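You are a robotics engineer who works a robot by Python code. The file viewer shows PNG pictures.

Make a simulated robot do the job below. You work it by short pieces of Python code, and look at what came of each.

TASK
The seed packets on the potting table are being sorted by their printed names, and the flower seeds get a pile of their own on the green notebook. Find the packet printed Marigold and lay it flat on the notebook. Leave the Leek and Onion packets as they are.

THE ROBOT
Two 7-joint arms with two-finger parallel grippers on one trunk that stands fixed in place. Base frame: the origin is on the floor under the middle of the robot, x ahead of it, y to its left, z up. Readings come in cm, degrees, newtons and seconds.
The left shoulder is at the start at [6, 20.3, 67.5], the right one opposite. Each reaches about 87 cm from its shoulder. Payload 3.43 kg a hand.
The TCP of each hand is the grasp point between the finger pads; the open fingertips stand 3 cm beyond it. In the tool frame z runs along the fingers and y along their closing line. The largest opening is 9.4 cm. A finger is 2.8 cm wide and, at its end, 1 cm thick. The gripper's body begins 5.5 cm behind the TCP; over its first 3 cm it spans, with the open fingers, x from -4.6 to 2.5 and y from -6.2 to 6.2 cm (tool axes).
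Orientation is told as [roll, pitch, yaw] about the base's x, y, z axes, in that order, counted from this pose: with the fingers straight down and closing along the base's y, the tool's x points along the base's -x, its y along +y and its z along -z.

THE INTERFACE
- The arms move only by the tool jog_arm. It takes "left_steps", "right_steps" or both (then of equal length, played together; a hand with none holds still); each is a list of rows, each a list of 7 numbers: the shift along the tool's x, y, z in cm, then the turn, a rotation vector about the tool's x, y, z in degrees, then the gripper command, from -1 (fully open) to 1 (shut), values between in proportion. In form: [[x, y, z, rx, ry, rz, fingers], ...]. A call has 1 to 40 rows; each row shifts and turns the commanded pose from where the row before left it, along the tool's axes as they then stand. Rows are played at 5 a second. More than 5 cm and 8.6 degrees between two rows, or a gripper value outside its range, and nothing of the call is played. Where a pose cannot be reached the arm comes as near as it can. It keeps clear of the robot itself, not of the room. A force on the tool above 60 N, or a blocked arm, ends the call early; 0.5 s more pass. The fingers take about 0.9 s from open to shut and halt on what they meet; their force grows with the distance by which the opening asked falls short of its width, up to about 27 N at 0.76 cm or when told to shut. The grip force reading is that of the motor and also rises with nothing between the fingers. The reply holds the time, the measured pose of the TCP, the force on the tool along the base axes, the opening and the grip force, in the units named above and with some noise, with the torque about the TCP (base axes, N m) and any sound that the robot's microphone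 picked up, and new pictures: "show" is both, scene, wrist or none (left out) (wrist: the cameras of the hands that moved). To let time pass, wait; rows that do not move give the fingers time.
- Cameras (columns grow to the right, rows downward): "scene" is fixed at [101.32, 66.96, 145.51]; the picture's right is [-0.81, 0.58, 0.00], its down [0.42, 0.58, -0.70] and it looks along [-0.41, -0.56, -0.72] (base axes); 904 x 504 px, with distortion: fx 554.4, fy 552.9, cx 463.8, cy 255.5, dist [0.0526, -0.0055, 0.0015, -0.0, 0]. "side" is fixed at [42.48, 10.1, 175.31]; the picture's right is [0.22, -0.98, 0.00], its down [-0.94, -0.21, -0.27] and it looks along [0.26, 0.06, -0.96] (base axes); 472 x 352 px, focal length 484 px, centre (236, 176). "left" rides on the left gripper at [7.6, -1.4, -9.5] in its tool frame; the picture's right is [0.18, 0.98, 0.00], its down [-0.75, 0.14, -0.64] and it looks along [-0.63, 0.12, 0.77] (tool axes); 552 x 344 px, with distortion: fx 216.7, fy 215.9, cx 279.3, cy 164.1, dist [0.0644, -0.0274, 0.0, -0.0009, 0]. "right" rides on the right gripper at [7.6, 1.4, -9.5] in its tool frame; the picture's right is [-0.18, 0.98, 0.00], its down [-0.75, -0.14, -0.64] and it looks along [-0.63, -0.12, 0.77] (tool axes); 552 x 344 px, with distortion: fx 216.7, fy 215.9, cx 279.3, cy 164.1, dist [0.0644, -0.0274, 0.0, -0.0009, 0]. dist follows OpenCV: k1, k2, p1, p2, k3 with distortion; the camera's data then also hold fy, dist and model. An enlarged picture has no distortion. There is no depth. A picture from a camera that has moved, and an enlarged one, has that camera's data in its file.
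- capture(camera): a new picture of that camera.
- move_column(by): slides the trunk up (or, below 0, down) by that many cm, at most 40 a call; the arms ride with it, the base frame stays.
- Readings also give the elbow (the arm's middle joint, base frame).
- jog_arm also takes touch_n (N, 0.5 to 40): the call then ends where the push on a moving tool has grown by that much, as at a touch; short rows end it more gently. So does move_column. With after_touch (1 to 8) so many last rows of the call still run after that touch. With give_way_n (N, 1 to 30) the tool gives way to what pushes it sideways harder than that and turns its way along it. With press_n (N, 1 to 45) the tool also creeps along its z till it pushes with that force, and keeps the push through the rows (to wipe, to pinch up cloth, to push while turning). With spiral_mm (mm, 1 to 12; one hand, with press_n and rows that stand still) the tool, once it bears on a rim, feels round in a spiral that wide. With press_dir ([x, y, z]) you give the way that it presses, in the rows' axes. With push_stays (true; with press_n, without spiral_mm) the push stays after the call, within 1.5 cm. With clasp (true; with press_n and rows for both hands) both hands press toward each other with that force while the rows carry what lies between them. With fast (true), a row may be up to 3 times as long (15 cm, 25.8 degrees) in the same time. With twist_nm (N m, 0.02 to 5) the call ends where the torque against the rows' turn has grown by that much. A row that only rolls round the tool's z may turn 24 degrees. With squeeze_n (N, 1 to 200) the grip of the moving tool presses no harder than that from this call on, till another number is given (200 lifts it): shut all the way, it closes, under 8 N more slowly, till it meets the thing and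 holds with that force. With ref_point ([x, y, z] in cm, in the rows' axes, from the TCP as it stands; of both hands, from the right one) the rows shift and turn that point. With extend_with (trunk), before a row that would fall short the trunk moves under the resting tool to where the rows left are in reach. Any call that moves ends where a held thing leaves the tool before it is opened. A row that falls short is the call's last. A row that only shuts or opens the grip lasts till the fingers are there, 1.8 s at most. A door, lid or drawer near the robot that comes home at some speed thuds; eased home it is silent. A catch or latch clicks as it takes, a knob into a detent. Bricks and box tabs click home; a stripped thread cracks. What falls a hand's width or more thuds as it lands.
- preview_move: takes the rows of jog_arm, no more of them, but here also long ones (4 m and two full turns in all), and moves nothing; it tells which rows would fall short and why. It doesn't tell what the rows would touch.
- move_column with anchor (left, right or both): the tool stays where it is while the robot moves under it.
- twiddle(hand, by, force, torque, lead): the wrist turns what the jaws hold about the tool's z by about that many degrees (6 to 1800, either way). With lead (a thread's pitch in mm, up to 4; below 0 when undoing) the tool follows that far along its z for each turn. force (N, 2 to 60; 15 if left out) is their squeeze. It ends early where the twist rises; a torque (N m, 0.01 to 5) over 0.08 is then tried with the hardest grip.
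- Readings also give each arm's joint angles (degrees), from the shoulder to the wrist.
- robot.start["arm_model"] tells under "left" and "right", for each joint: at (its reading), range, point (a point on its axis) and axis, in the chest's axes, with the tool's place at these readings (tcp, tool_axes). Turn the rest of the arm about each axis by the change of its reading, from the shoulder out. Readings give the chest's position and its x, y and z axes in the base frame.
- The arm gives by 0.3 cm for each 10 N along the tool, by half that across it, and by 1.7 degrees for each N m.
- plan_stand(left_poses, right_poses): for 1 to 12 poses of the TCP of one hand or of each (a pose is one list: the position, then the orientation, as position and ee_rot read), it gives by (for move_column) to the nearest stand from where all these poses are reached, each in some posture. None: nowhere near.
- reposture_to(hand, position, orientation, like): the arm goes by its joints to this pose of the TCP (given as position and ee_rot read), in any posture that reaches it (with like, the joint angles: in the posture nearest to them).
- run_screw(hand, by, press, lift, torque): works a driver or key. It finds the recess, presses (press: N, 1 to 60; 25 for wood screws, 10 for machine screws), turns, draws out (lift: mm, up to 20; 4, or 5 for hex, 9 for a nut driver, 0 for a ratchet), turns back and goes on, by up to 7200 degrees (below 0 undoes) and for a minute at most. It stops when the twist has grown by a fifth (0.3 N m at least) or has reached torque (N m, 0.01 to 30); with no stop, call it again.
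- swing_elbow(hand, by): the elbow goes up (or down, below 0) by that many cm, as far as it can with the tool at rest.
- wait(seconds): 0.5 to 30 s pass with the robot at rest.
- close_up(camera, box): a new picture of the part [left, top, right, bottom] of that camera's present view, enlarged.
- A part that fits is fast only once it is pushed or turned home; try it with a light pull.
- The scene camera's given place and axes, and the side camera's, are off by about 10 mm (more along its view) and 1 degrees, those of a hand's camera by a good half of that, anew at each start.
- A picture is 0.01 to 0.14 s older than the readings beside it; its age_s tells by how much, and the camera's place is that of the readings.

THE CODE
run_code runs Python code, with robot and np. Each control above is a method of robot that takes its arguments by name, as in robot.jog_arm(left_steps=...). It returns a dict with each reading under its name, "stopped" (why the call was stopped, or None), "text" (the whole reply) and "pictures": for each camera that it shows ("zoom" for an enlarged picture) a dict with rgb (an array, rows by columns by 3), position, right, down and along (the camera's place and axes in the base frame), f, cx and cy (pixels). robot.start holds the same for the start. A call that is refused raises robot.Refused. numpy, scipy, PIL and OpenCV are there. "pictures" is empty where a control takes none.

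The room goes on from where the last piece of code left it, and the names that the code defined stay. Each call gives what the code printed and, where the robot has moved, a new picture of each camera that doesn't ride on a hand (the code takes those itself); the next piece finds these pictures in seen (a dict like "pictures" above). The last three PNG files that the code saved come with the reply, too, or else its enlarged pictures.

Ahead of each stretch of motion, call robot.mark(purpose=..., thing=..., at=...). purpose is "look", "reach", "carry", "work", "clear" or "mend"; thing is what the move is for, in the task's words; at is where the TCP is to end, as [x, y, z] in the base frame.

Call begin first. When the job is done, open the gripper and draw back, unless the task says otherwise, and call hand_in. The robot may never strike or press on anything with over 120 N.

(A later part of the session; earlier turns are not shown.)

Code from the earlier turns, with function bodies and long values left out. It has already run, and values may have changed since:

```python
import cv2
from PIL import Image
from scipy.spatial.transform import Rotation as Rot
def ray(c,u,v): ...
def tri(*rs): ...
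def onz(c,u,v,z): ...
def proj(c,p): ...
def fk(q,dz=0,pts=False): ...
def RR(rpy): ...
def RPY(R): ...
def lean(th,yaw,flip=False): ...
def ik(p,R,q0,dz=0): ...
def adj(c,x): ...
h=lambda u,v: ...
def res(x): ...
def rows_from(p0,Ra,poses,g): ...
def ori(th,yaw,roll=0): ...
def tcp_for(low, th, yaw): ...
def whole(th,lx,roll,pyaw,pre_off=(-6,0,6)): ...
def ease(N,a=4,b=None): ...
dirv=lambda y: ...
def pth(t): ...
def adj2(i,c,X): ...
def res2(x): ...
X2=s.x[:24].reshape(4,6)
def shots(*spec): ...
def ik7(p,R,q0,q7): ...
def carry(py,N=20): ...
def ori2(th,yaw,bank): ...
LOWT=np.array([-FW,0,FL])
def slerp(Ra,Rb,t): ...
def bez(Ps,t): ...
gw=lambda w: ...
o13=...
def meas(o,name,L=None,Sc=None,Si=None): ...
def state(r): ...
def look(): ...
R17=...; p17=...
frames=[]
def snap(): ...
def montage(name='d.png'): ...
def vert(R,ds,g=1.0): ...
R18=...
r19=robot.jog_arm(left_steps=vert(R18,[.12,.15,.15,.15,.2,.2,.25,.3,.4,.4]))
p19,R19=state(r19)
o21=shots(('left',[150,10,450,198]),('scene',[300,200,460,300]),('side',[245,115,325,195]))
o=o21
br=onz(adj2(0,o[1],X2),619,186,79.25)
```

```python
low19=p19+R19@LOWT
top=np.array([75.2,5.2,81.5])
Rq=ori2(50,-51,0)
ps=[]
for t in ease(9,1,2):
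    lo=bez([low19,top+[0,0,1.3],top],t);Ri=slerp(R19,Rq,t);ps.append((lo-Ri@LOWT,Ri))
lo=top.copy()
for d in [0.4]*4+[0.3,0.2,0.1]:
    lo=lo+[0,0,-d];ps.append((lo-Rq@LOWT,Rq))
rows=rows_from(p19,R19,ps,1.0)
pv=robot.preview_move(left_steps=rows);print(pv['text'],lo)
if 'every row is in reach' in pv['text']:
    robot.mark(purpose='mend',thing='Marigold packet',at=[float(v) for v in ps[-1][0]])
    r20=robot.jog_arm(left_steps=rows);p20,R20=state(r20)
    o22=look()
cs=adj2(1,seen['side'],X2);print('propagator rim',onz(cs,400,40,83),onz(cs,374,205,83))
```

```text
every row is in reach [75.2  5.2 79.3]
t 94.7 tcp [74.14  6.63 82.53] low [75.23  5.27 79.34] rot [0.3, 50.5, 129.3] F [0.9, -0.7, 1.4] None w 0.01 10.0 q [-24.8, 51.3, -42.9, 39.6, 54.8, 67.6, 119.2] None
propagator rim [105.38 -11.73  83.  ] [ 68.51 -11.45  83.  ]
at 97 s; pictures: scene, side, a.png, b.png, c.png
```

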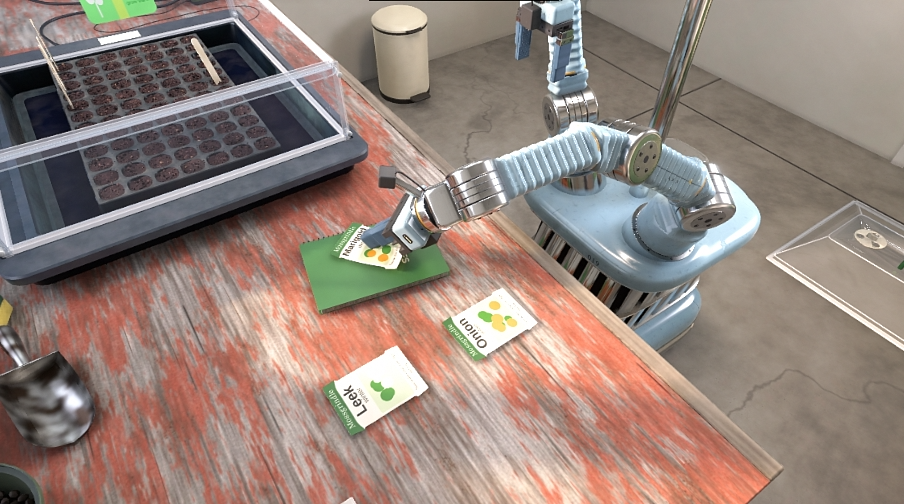

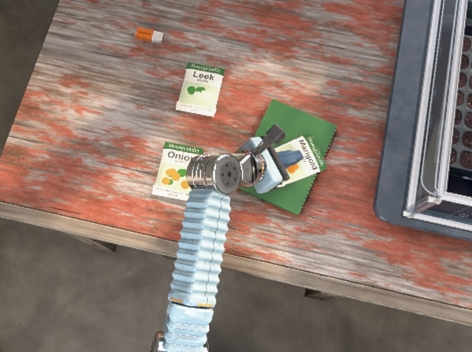

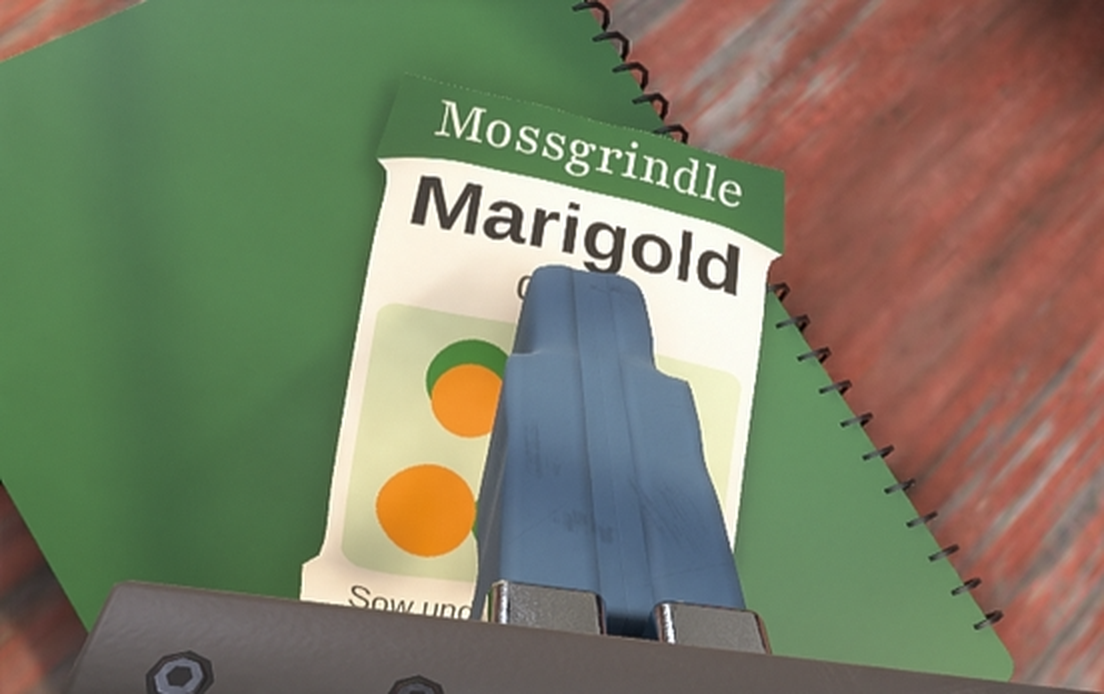

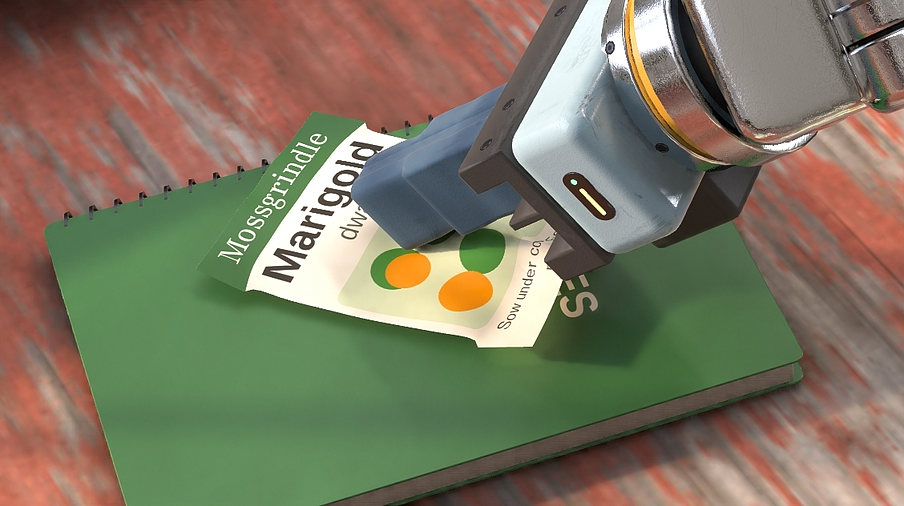

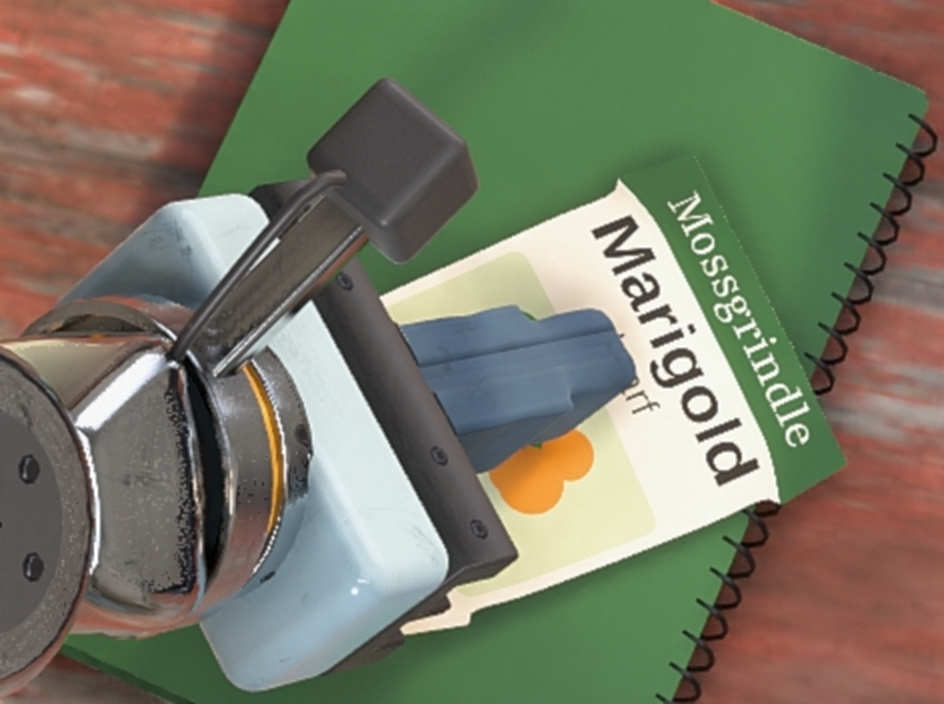

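```python
o=o22
tl=meas(o,'TL',(405,72),(196,269),(693,155))
tr=meas(o,'TR',(784,170),(313,112),(847,462))
tln=meas(o,'TLn',(377,158),(245,291),(615,178))
bln=meas(o,'BLn',(302,563),(478,347),None)
d=tln-bln;print(np.degrees(np.arctan2(d[1],d[0])));d=tl-tr;print(np.degrees(np.arctan2(d[1],d[0]))-90)
cT=adj2(1,o[2],X2);print('nb TR',onz(cT,*h(932,93),78.95),'edge',onz(cT,*h(672,700),78.95),'BL',onz(cT,*h(0,620),78.95))
qs=np.array(r19['left_joint angles'])
for lo in ([73.3,-2.7,78.3],[76.3,-3.3,78.3],[78.3,-3.7,78.3]):
  for th,yaw,bank in ((50,-9,0),(50,-9,12),(55,-9,15),(50,-14,12)):
    R=ori2(th,yaw,bank);p=np.array(lo)-R@LOWT
    q,err=ik7(p,R,qs,172);print(lo,th,yaw,bank,q,round(err,2),fk(q,pts=True)[3])
low20=p20+R20@LOWT
def dragpath(lo1,R1_,N=12):
    ps=[]
    for t in ease(N,2,2):
        lo=low20+(np.array(lo1)-low20)*t;Ri=slerp(R20,R1_,t);ps.append((lo-Ri@LOWT,Ri))
    return ps
for lo in ([73.3,-2.7,78.3],[76.3,-3.3,78.3],[78.3,-3.7,78.3]):
    print(robot.preview_move(left_steps=rows_from(p20,R20,dragpath(lo,ori2(50,-9,12)),1.0))['text'])
```

```text
TL [81.9   3.   79.61] [0.09 0.03 0.07]
TR [75.29 -1.94 79.18] [0.03 0.02 0.02]
TLn [80.97  4.66 79.47] [0.06 0.04 0.05]
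BLn [76.08 11.03 79.58] [0.02 0.02]
-52.49935600697561
-53.2358859913465
nb TR [84.93 -2.42 78.95] edge [68.84  0.99 78.95] BL [67.3  16.5  78.95]
[73.3, -2.7, 78.3] 50 -9 0 [-58.37  57.85 -68.1   61.72  37.9   40.1  172.  ] 0.0 [24.61  4.06 91.67]
[73.3, -2.7, 78.3] 50 -9 12 [-60.92  63.69 -74.89  59.06  34.12  42.41 172.  ] 0.0 [24.34  1.27 89.76]
[73.3, -2.7, 78.3] 55 -9 15 [-64.23  61.93 -72.42  66.44  28.96  32.1  172.  ] 0.0 [22.63  0.91 90.76]
[73.3, -2.7, 78.3] 50 -14 12 [-58.    55.93 -61.13  61.52  20.99  37.18 172.  ] 0.0 [24.41  4.6  92.17]
[76.3, -3.3, 78.3] 50 -9 0 [-52.37  65.32 -75.16  48.87  48.01  47.5  172.  ] 0.0 [28.18  3.5  88.01]
[76.3, -3.3, 78.3] 50 -9 12 [-53.78  70.44 -82.33  45.36  44.59  49.99 172.  ] 0.0 [28.23  1.5  86.13]
[76.3, -3.3, 78.3] 55 -9 15 [-58.    66.86 -74.76  55.01  34.16  37.54 172.  ] 0.0 [26.01  0.98 88.  ]
[76.3, -3.3, 78.3] 50 -14 12 [-51.61  61.56 -62.28  48.66  25.49  43.02 172.  ] 0.0 [27.88  4.51 89.1 ]
[78.3, -3.7, 78.3] 50 -9 0 [-46.3   75.62 -98.53  36.8   73.48  58.7  172.  ] 0.0 [31.59  3.3  83.36]
[78.3, -3.7, 78.3] 50 -9 12 [ -44.53   81.79 -117.14   31.29   81.68   64.    172.  ] 0.0 [32.43  2.54 80.98]
[78.3, -3.7, 78.3] 55 -9 15 [-53.13  71.53 -80.37  45.24  41.62  42.97 172.  ] 0.0 [28.63  1.29 85.42]
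[78.3, -3.7, 78.3] 50 -14 12 [-46.45  67.25 -68.15  36.53  33.63  49.33 172.  ] 0.0 [30.73  4.75 86.  ]
every row is in reach
every row is in reach
every row is in reach
at 97 s; pictures: scene, side
```

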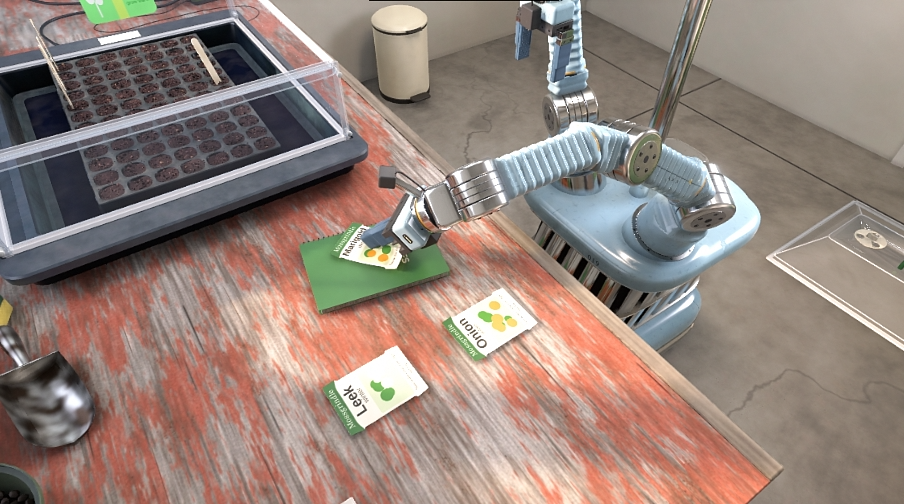

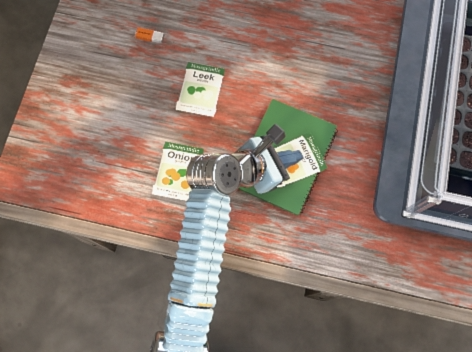

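```python
nTL=onz(adj2(1,o13[2],X2),*h(384,20),78.95);nBL=onz(adj2(1,o13[2],X2),*h(141,528),78.95);print(nTL,nBL)
nax=(nTL-nBL)/np.linalg.norm(nTL-nBL);nlat=np.array([-nax[1],nax[0],0]);NY=np.degrees(np.arctan2(nax[1],nax[0]));print(NY)
EP=nBL+11.8*nax
lo1=EP-1.3*nlat;lo1[2]=low20[2]
R1_=Rot.from_euler('z',NY+52.8+1,degrees=True).as_matrix()@R20
ps=dragpath(lo1,R1_,18)
rows=rows_from(p20,R20,ps,1.0)
pv=robot.preview_move(left_steps=rows);print(pv['text'],lo1)
if 'every row is in reach' in pv['text']:
    robot.mark(purpose='mend',thing='Marigold packet',at=[float(v) for v in ps[-1][0]])
    r21=robot.jog_arm(left_steps=rows,press_n=2,press_dir=[float(v) for v in R20.T@[0,0,-1]]);p21,R21=state(r21)
    def look(): return shots(('left',[140,50,430,230]),('scene',[305,225,465,325]),('side',[205,100,305,190]))
    o23=look()
```

```text
[88.04 12.15 78.95] [67.38 16.57 78.95]
-12.079818159240638
every row is in reach [78.65 12.83 79.34]
t 100.5 tcp [77.07 13.07 82.56] low [78.78 12.79 79.36] rot [0.1, 50.4, 170.9] F [0.0, -0.3, 3.1] None w 0.01 9.2 q [-39.5, 52.1, -63.9, 53.9, 45.0, 44.5, 154.4] None
at 101 s; pictures: scene, side, a.png, b.png, c.png
```

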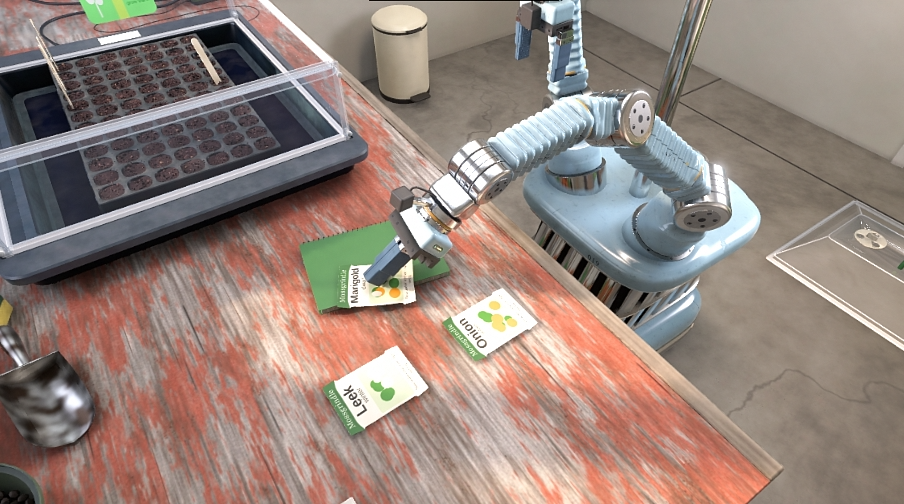

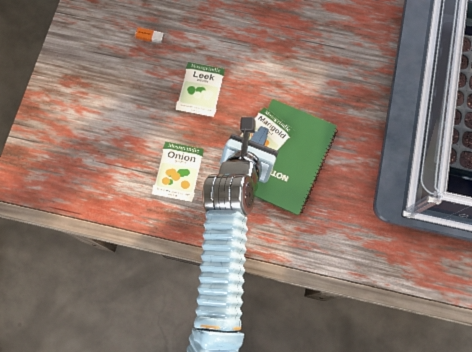

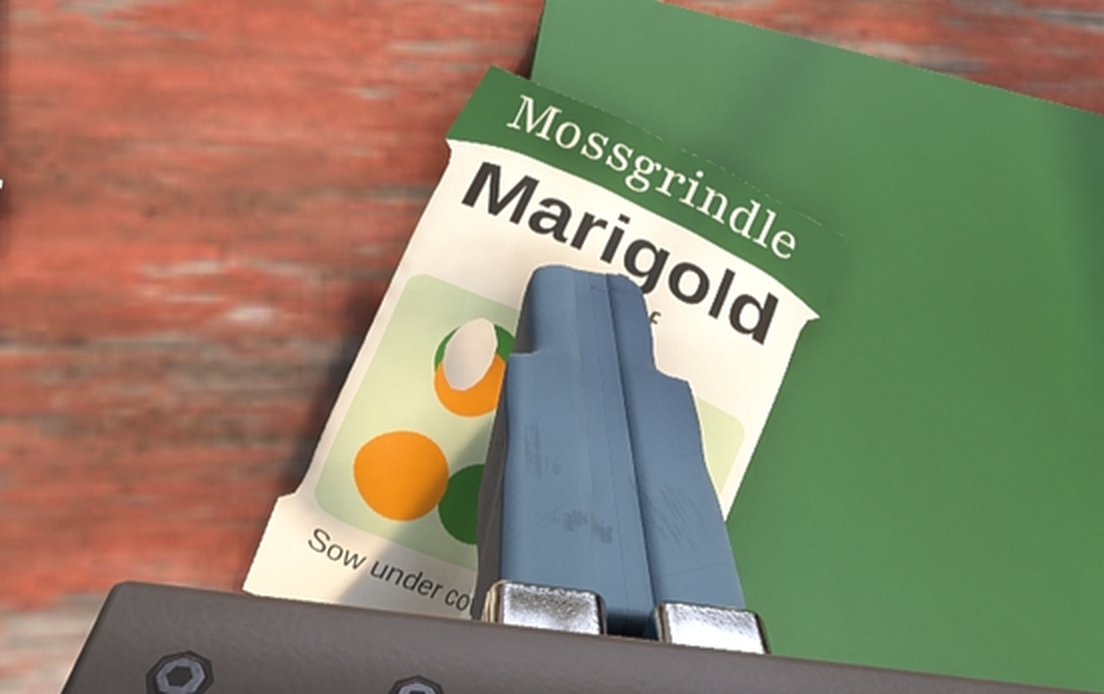

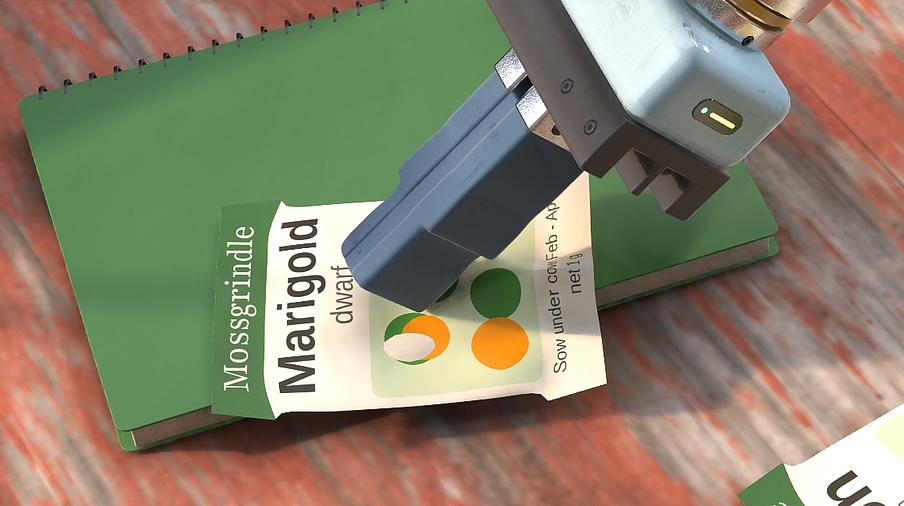

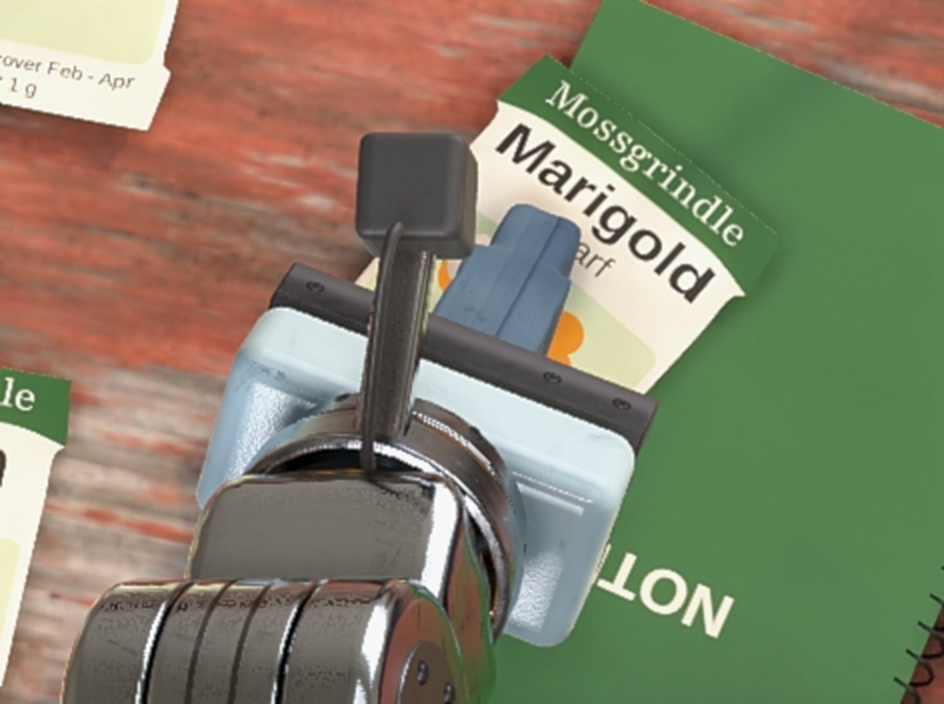

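```python
o=o23
tl=meas(o,'TL',(492,66),(211,412),(548,54))
tr=meas(o,'TR',(848,237),(221,206),(779,233))
tln=meas(o,'TLn',(445,140),(274,419),(497,101))
trn=meas(o,'TRn',(820,317),(282,200),(746,294))
bl=meas(o,'BL',(242,591),(607,384),None)
bln=meas(o,'BLn',(277,497),(549,400),None)
meas(o,'blob',(470,354),(410,346),None)
meas(o,'orange',(401,476),(500,343),None)
d=tln-bln;print(np.degrees(np.arctan2(d[1],d[0])));d=tl-tr;print(np.degrees(np.arctan2(d[1],d[0]))-90)
o24=shots(('left',[225,115,315,171]),('scene',[345,270,420,312]))
```

```text
TL [85.57 13.54 79.29] [0.28 0.13 0.17]
TR [81.75  6.3  79.47] [0.06 0.03 0.04]
TLn [84.05 14.59 78.98] [0.26 0.15 0.13]
TRn [80.    6.88 79.15] [0.12 0.06 0.07]
BL [75.05 18.79 78.74] [0.19 0.19]
BLn [76.77 18.2  78.54] [0.16 0.16]
blob [79.4  14.41 79.05] [0.12 0.12]
orange [77.04 15.81 79.  ] [0.16 0.16]
-26.360869595277087
-27.825271189093392
at 101 s; pictures: a.png, b.png
```

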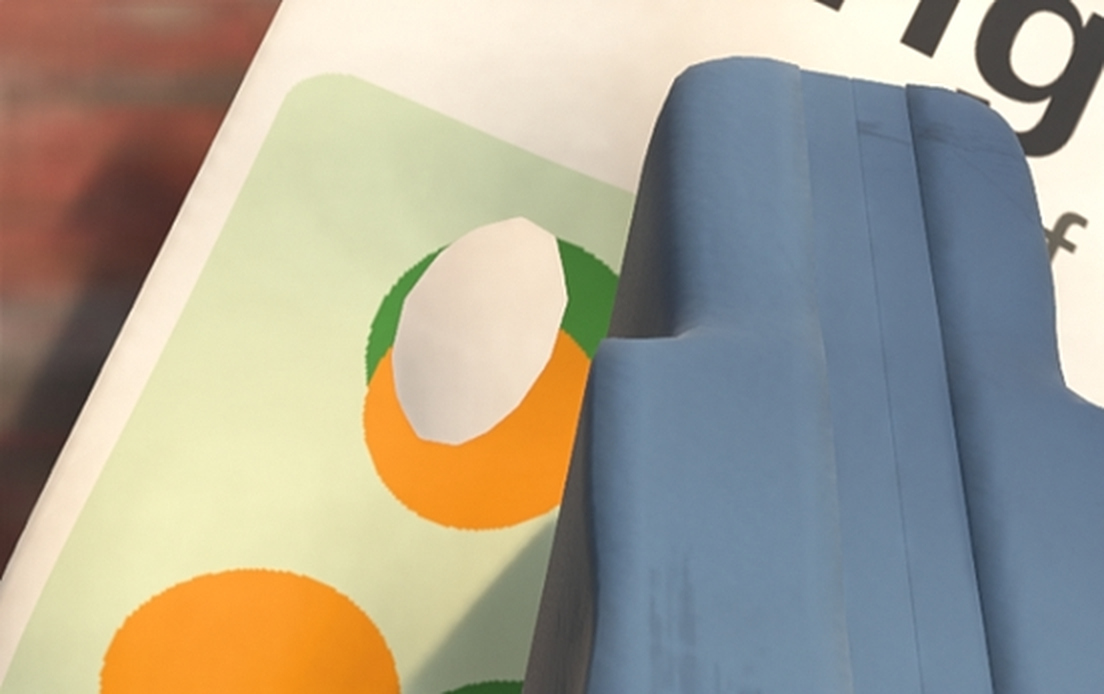

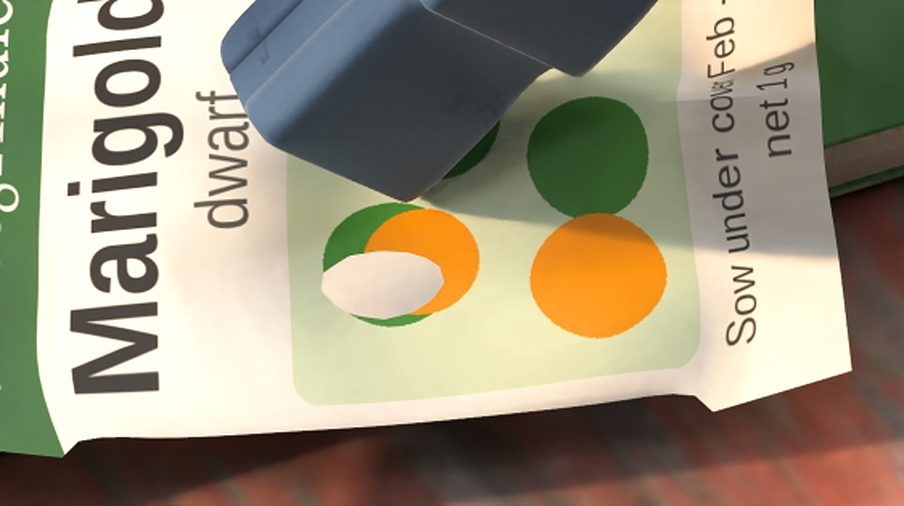

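```python
low21=p21+R21@LOWT
ps=[]
for t in ease(8,1,2):
    lo=low21+t*(-0.6*nax+0.1*nlat);Ri=Rot.from_euler('z',17*t,degrees=True).as_matrix()@R21;ps.append((lo-Ri@LOWT,Ri))
rows=rows_from(p21,R21,ps,1.0)
pv=robot.preview_move(left_steps=rows);print(pv['text'])
if 'every row is in reach' in pv['text']:
    robot.mark(purpose='mend',thing='Marigold packet',at=[float(v) for v in ps[-1][0]])
    r22=robot.jog_arm(left_steps=rows,press_n=1.5,press_dir=[float(v) for v in R21.T@[0,0,-1]]);p22,R22=state(r22);print(r22['left_elbow'])
    o25=look()
```

```text
every row is in reach
t 103.4 tcp [76.39 12.76 82.57] low [78.12 12.99 79.38] rot [-0.1, 50.5, -172.5] F [-0.8, 0.8, 2.0] None w 0.01 9.8 q [-46.8, 63.6, -86.2, 53.8, 51.2, 48.4, 173.6] None
[29.98, 6.94, 88.33]
at 106 s; pictures: scene, side, a.png, b.png, c.png
```

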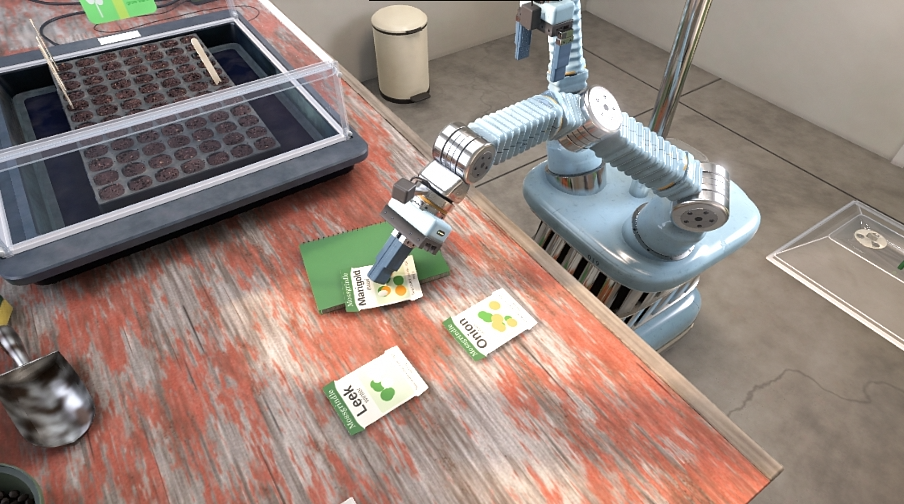

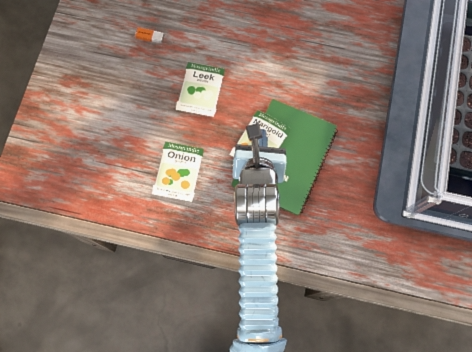

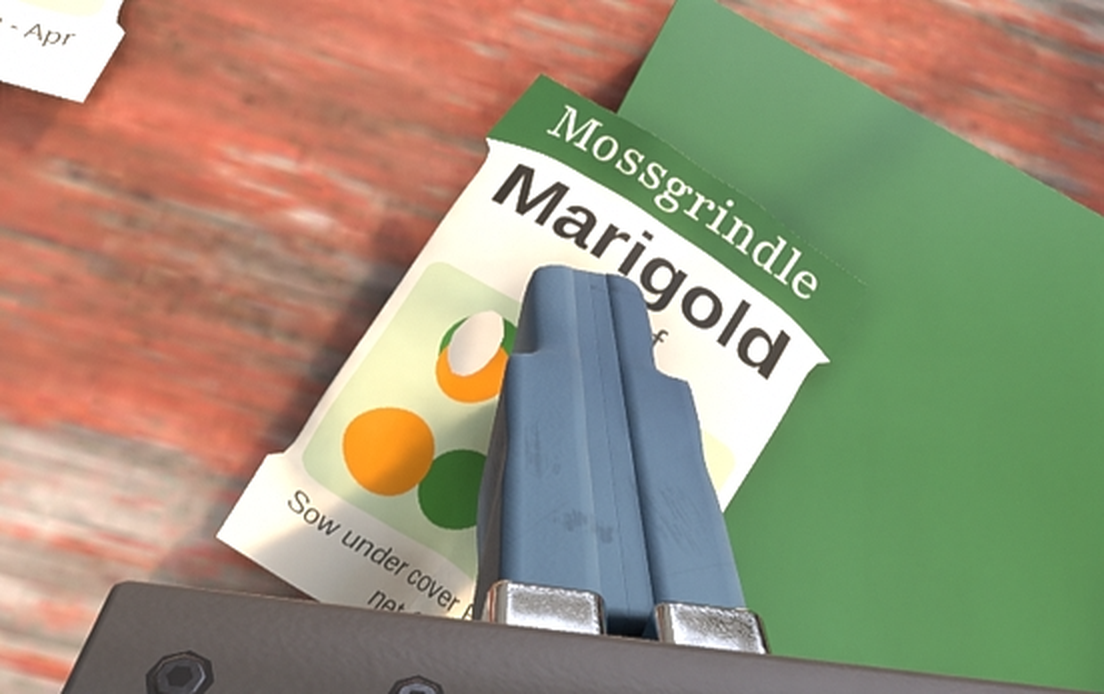

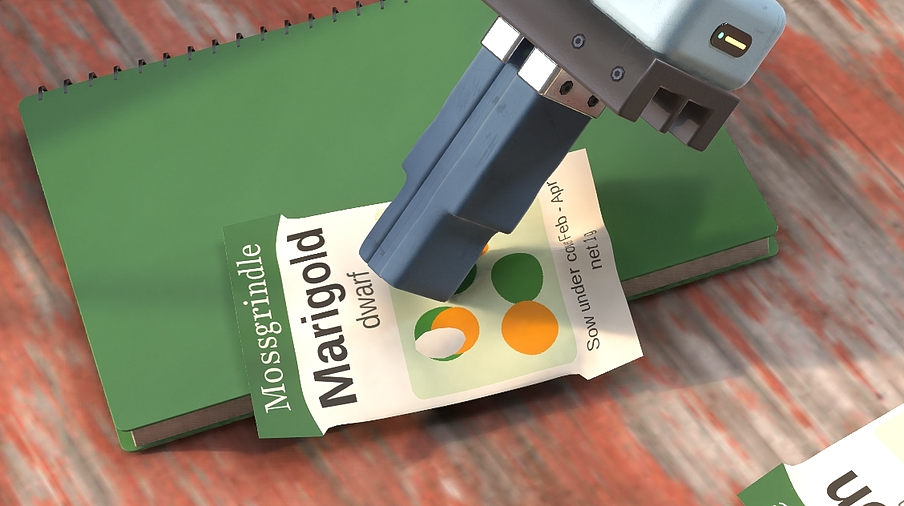

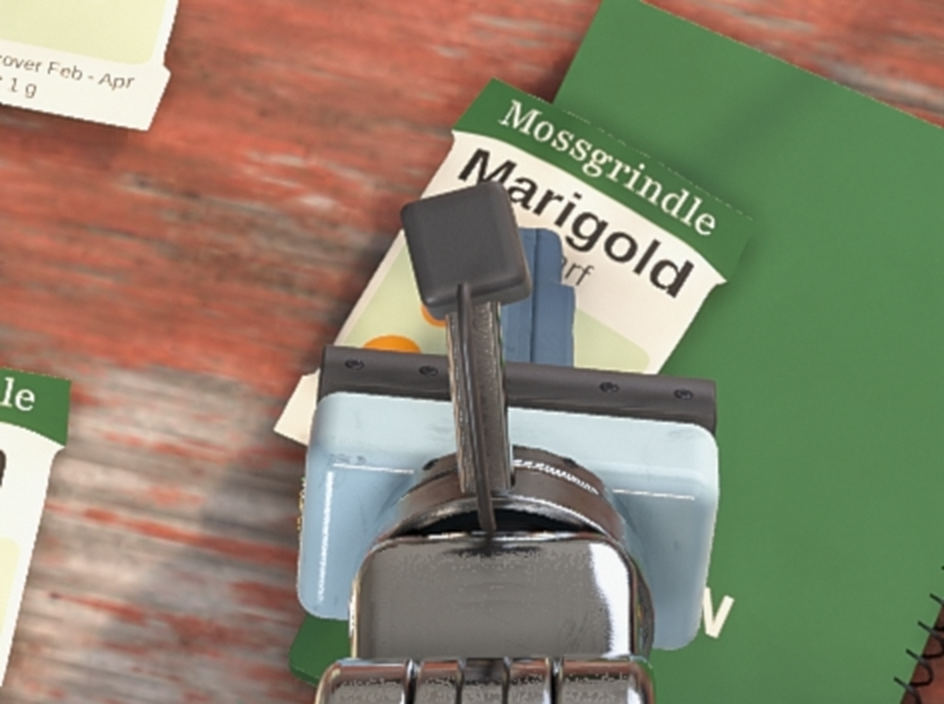

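```python
o=o25
tl=meas(o,'TL',(541,74),(258,438),(492,78))
tr=meas(o,'TR',(868,283),(223,226),(753,219))
bl=meas(o,'BL',(216,536),(643,356),(274,430))
br=onz(adj2(0,o[1],X2),585,149,79.4);print(br)
d=tl+tr-bl-br;cen=(tl+tr+bl+br)/4;print('yaw',np.degrees(np.arctan2(d[1],d[0])),'cen',cen,(cen-nBL)@nlat)
low22=p22+R22@LOWT
dl=1.95-(cen-nBL)@nlat;print(dl,(low22-nBL)@nlat)
ps=[]
for t,dz in [(.08,0),(.22,0),(.38,0),(.54,-0.02),(.7,-0.08),(.84,-0.2),(.94,-0.35),(1,-0.48),(1,-0.55)]:
    lo=low22+t*(dl*nlat-0.3*nax)+[0,0,dz];Ri=Rot.from_euler('z',3*t,degrees=True).as_matrix()@R22;ps.append((lo-Ri@LOWT,Ri))
rows=rows_from(p22,R22,ps,1.0)
pv=robot.preview_move(left_steps=rows);print(pv['text'])
if 'every row is in reach' in pv['text'] and 2.3<dl<3.8:
    robot.mark(purpose='mend',thing='Marigold packet',at=[float(v) for v in ps[-1][0]])
    r23=robot.jog_arm(left_steps=rows);p23,R23=state(r23);print(r23['left_elbow'])
    o26=look()
```

```text
TL [84.78 14.88 79.01] [0.2  0.07 0.18]
TR [82.09  7.13 79.45] [0.15 0.07 0.1 ]
BL [73.72 18.45 78.76] [0.18 0.05 0.18]
[71.02 10.57 79.4 ]
yaw -17.58239540202936 cen [77.9  12.76 79.16] -1.5268330884426387
3.4768330884426386 -1.252380714150149
every row is in reach
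t 107.6 tcp [76.87 16.18 81.99] low [78.57 16.5  78.79] rot [-0.1, 50.3, -169.5] F [0.3, 0.5, -0.2] None w 0.01 10.2 q [-44.4, 64.9, -89.8, 53.9, 55.1, 49.2, 172.5] None
[30.82, 7.1, 87.7]
at 108 s; pictures: scene, side, a.png, b.png, c.png
```

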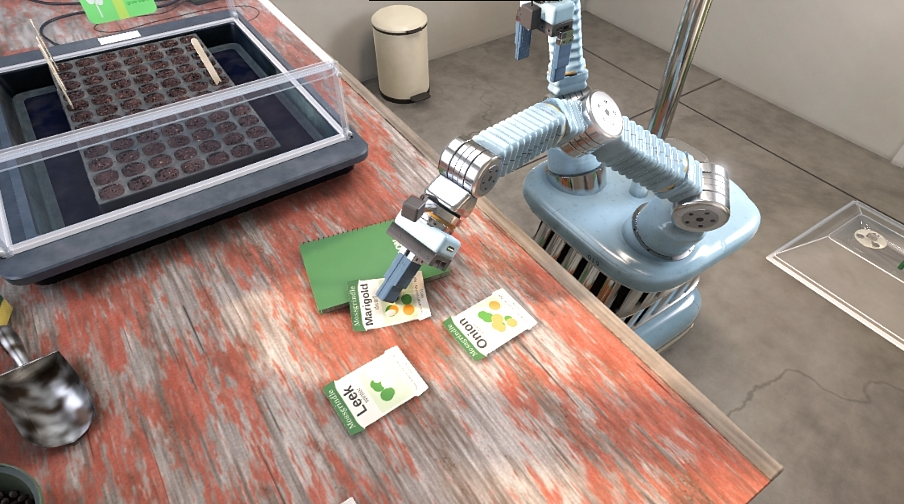

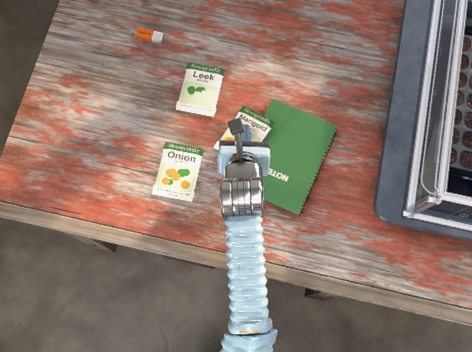

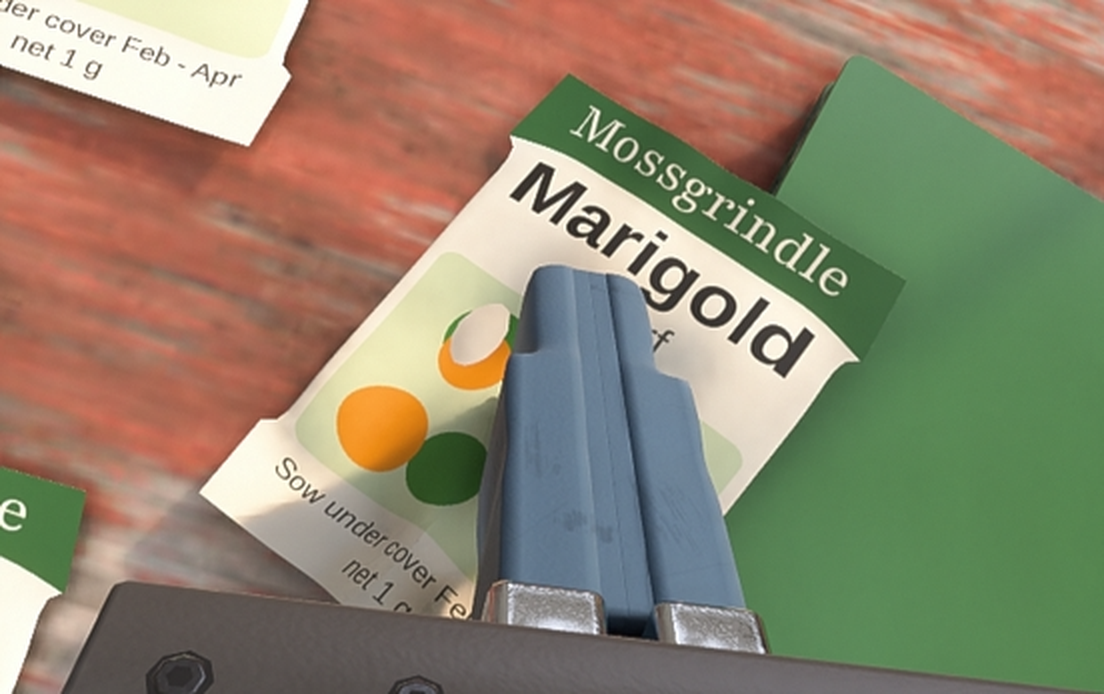

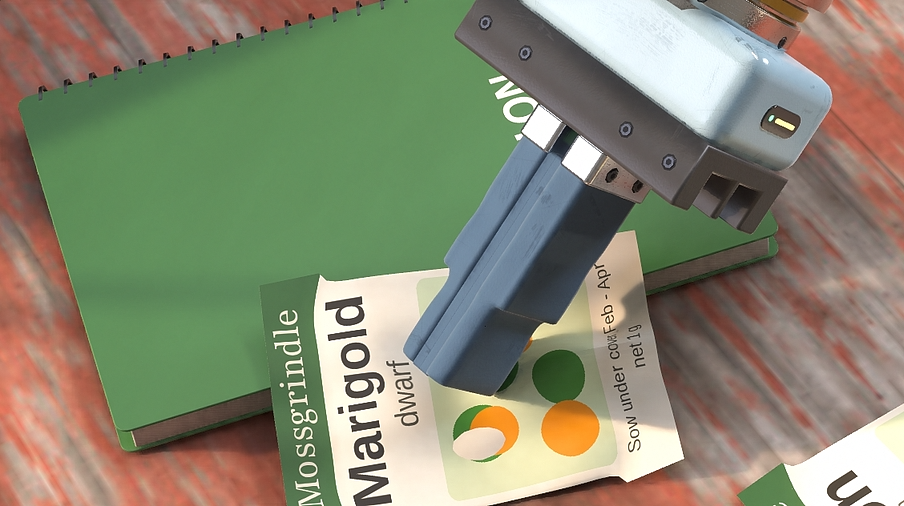

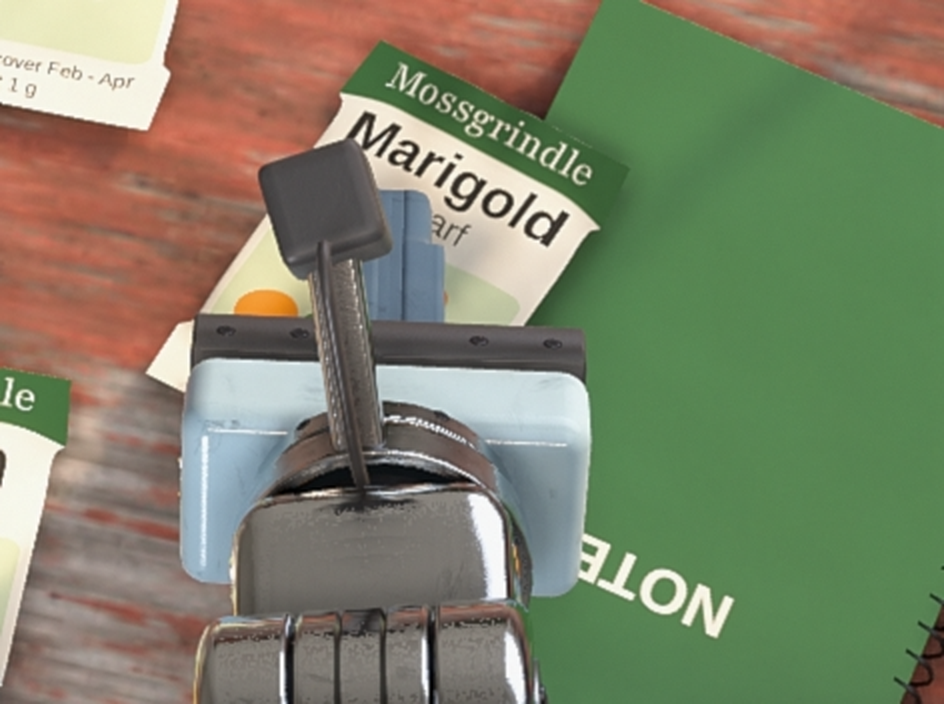

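```python
o=o26
def nb(p): return np.array([(p-nBL)@nax,(p-nBL)@nlat,p[2]])
pts={}
pts['TL']=meas(o,'TL',(570,73),None,(381,40))
pts['TR']=meas(o,'TR',(907,280),(261,284),(630,167))
pts['TRn']=meas(o,'TRn',(860,361),(320,275),(599,229))
pts['BL']=meas(o,'BL',(200,493),(683,459),(146,372))
pts['idot']=meas(o,'idot',(670,237),(341,423),(463,158))
pts['idot2']=meas(o,'idot2',(751,199),(285,385),(522,122))
pts['orange']=meas(o,'orange',(382,428),(570,427),None)
pts['green']=meas(o,'green',(451,468),(558,376),None)
pts['1']=meas(o,'1',(375,592),(637,337),None)
pts['S']=meas(o,'S',(285,466),(633,447),None)
pts['blob']=meas(o,'blob',(480,335),(479,443),None)
for k,v in pts.items(): print(k,nb(v))
o27=shots(('left',[160,50,400,230]),('scene',[330,262,460,338]))
```

```text
TL [85.31 18.04 78.67] [0.12 0.12]
TR [82.45 10.63 80.32] [0.11 0.04 0.09]
TRn [80.69 11.05 79.99] [0.09 0.03 0.07]
BL [74.67 22.13 78.32] [0.11 0.04 0.1 ]
idot [82.5  15.11 78.44] [0.16 0.17 0.09]
idot2 [83.44 13.78 79.45] [0.13 0.08 0.14]
orange [76.89 19.42 78.59] [0.05 0.05]
green [76.44 17.95 79.19] [0. 0.]
1 [73.94 18.52 79.86] [0.03 0.03]
S [75.66 20.93 78.34] [0.04 0.04]
blob [79.35 18.2  78.33] [0.03 0.03]
TL [17.22  5.19 78.67]
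TR [15.98 -2.66 80.32]
TRn [14.17 -2.61 79.99]
BL [ 5.96  6.96 78.32]
idot [15.09  1.74 78.44]
idot2 [16.29  0.63 79.45]
orange [ 8.71  4.77 78.59]
green [ 8.57  3.25 79.19]
1 [ 6.01  3.28 79.86]
S [ 7.18  6.   78.34]
blob [11.36  4.1  78.33]
at 108 s; pictures: a.png, b.png
```

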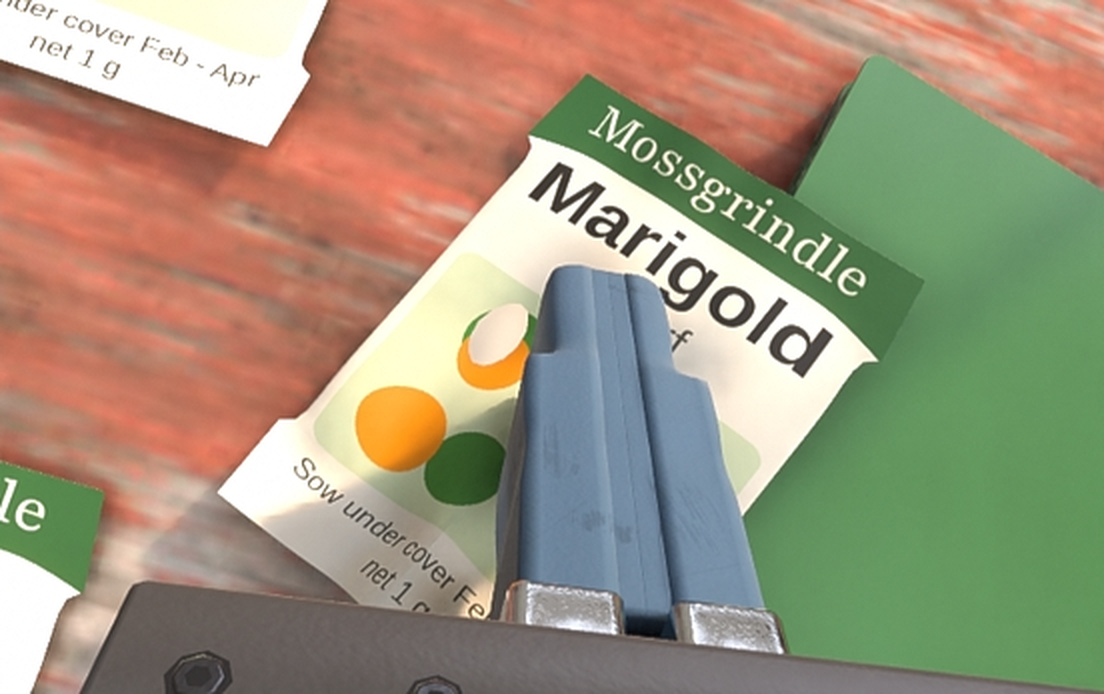

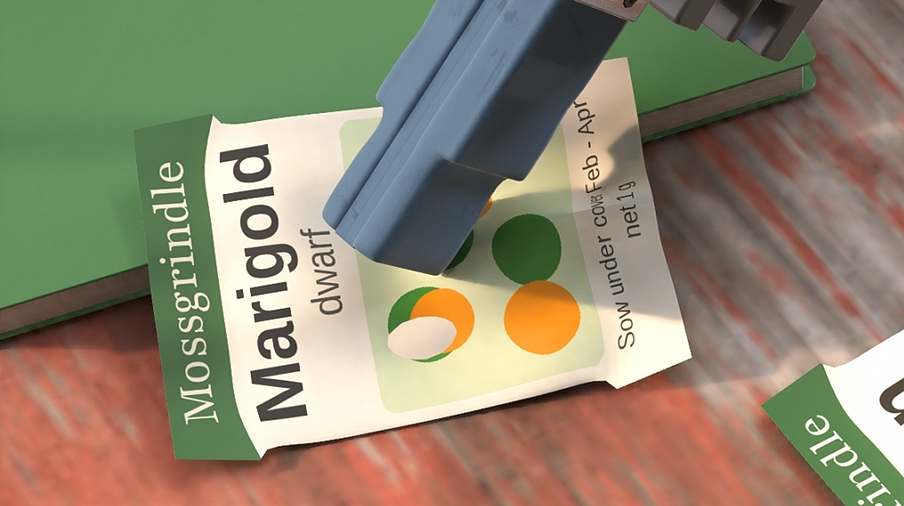

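```python
low23=p23+R23@LOWT
los=[low23-0.07*nlat+[0,0,-0.15],low23-0.14*nlat+[0,0,-0.3],low23-0.2*nlat+[0,0,-0.42]]
los+=[los[-1]]*3
for d in (.1,.12,.15,.15,.15,.15,.2,.2,.25,.3,.4,.45): los.append(los[-1]+[0,0,d])
ps=[(lo-R23@LOWT,R23) for lo in los]
a0=los[-1];end=nBL+7.2*nax+2.5*nlat;end[2]=82.0
Rq=ori2(48,-16,0)
for t in ease(6,1,2):
    lo=bez([a0,a0+[0,0,1.0],end],t);Ri=slerp(R23,Rq,t);ps.append((lo-Ri@LOWT,Ri))
rows=rows_from(p23,R23,ps,1.0)
pv=robot.preview_move(left_steps=rows);print(pv['text'])
def look(): return shots(('left',[130,20,440,214]),('scene',[310,245,470,345]),('side',[200,95,300,185]))
if 'every row is in reach' in pv['text']:
    robot.mark(purpose='mend',thing='Marigold packet',at=[float(v) for v in ps[-1][0]])
    r24=robot.jog_arm(left_steps=rows);p24,R24=state(r24)
    o28=look()
```

```text
every row is in reach
t 113.1 tcp [73.24 17.92 85.27] low [74.79 17.49 82.01] rot [-0.2, 48.1, 164.0] F [-0.5, -0.5, 0.0] None w 0.01 9.9 q [-42.5, 54.8, -87.9, 58.1, 71.7, 62.0, 134.4] None
at 113 s; pictures: scene, side, a.png, b.png, c.png
```

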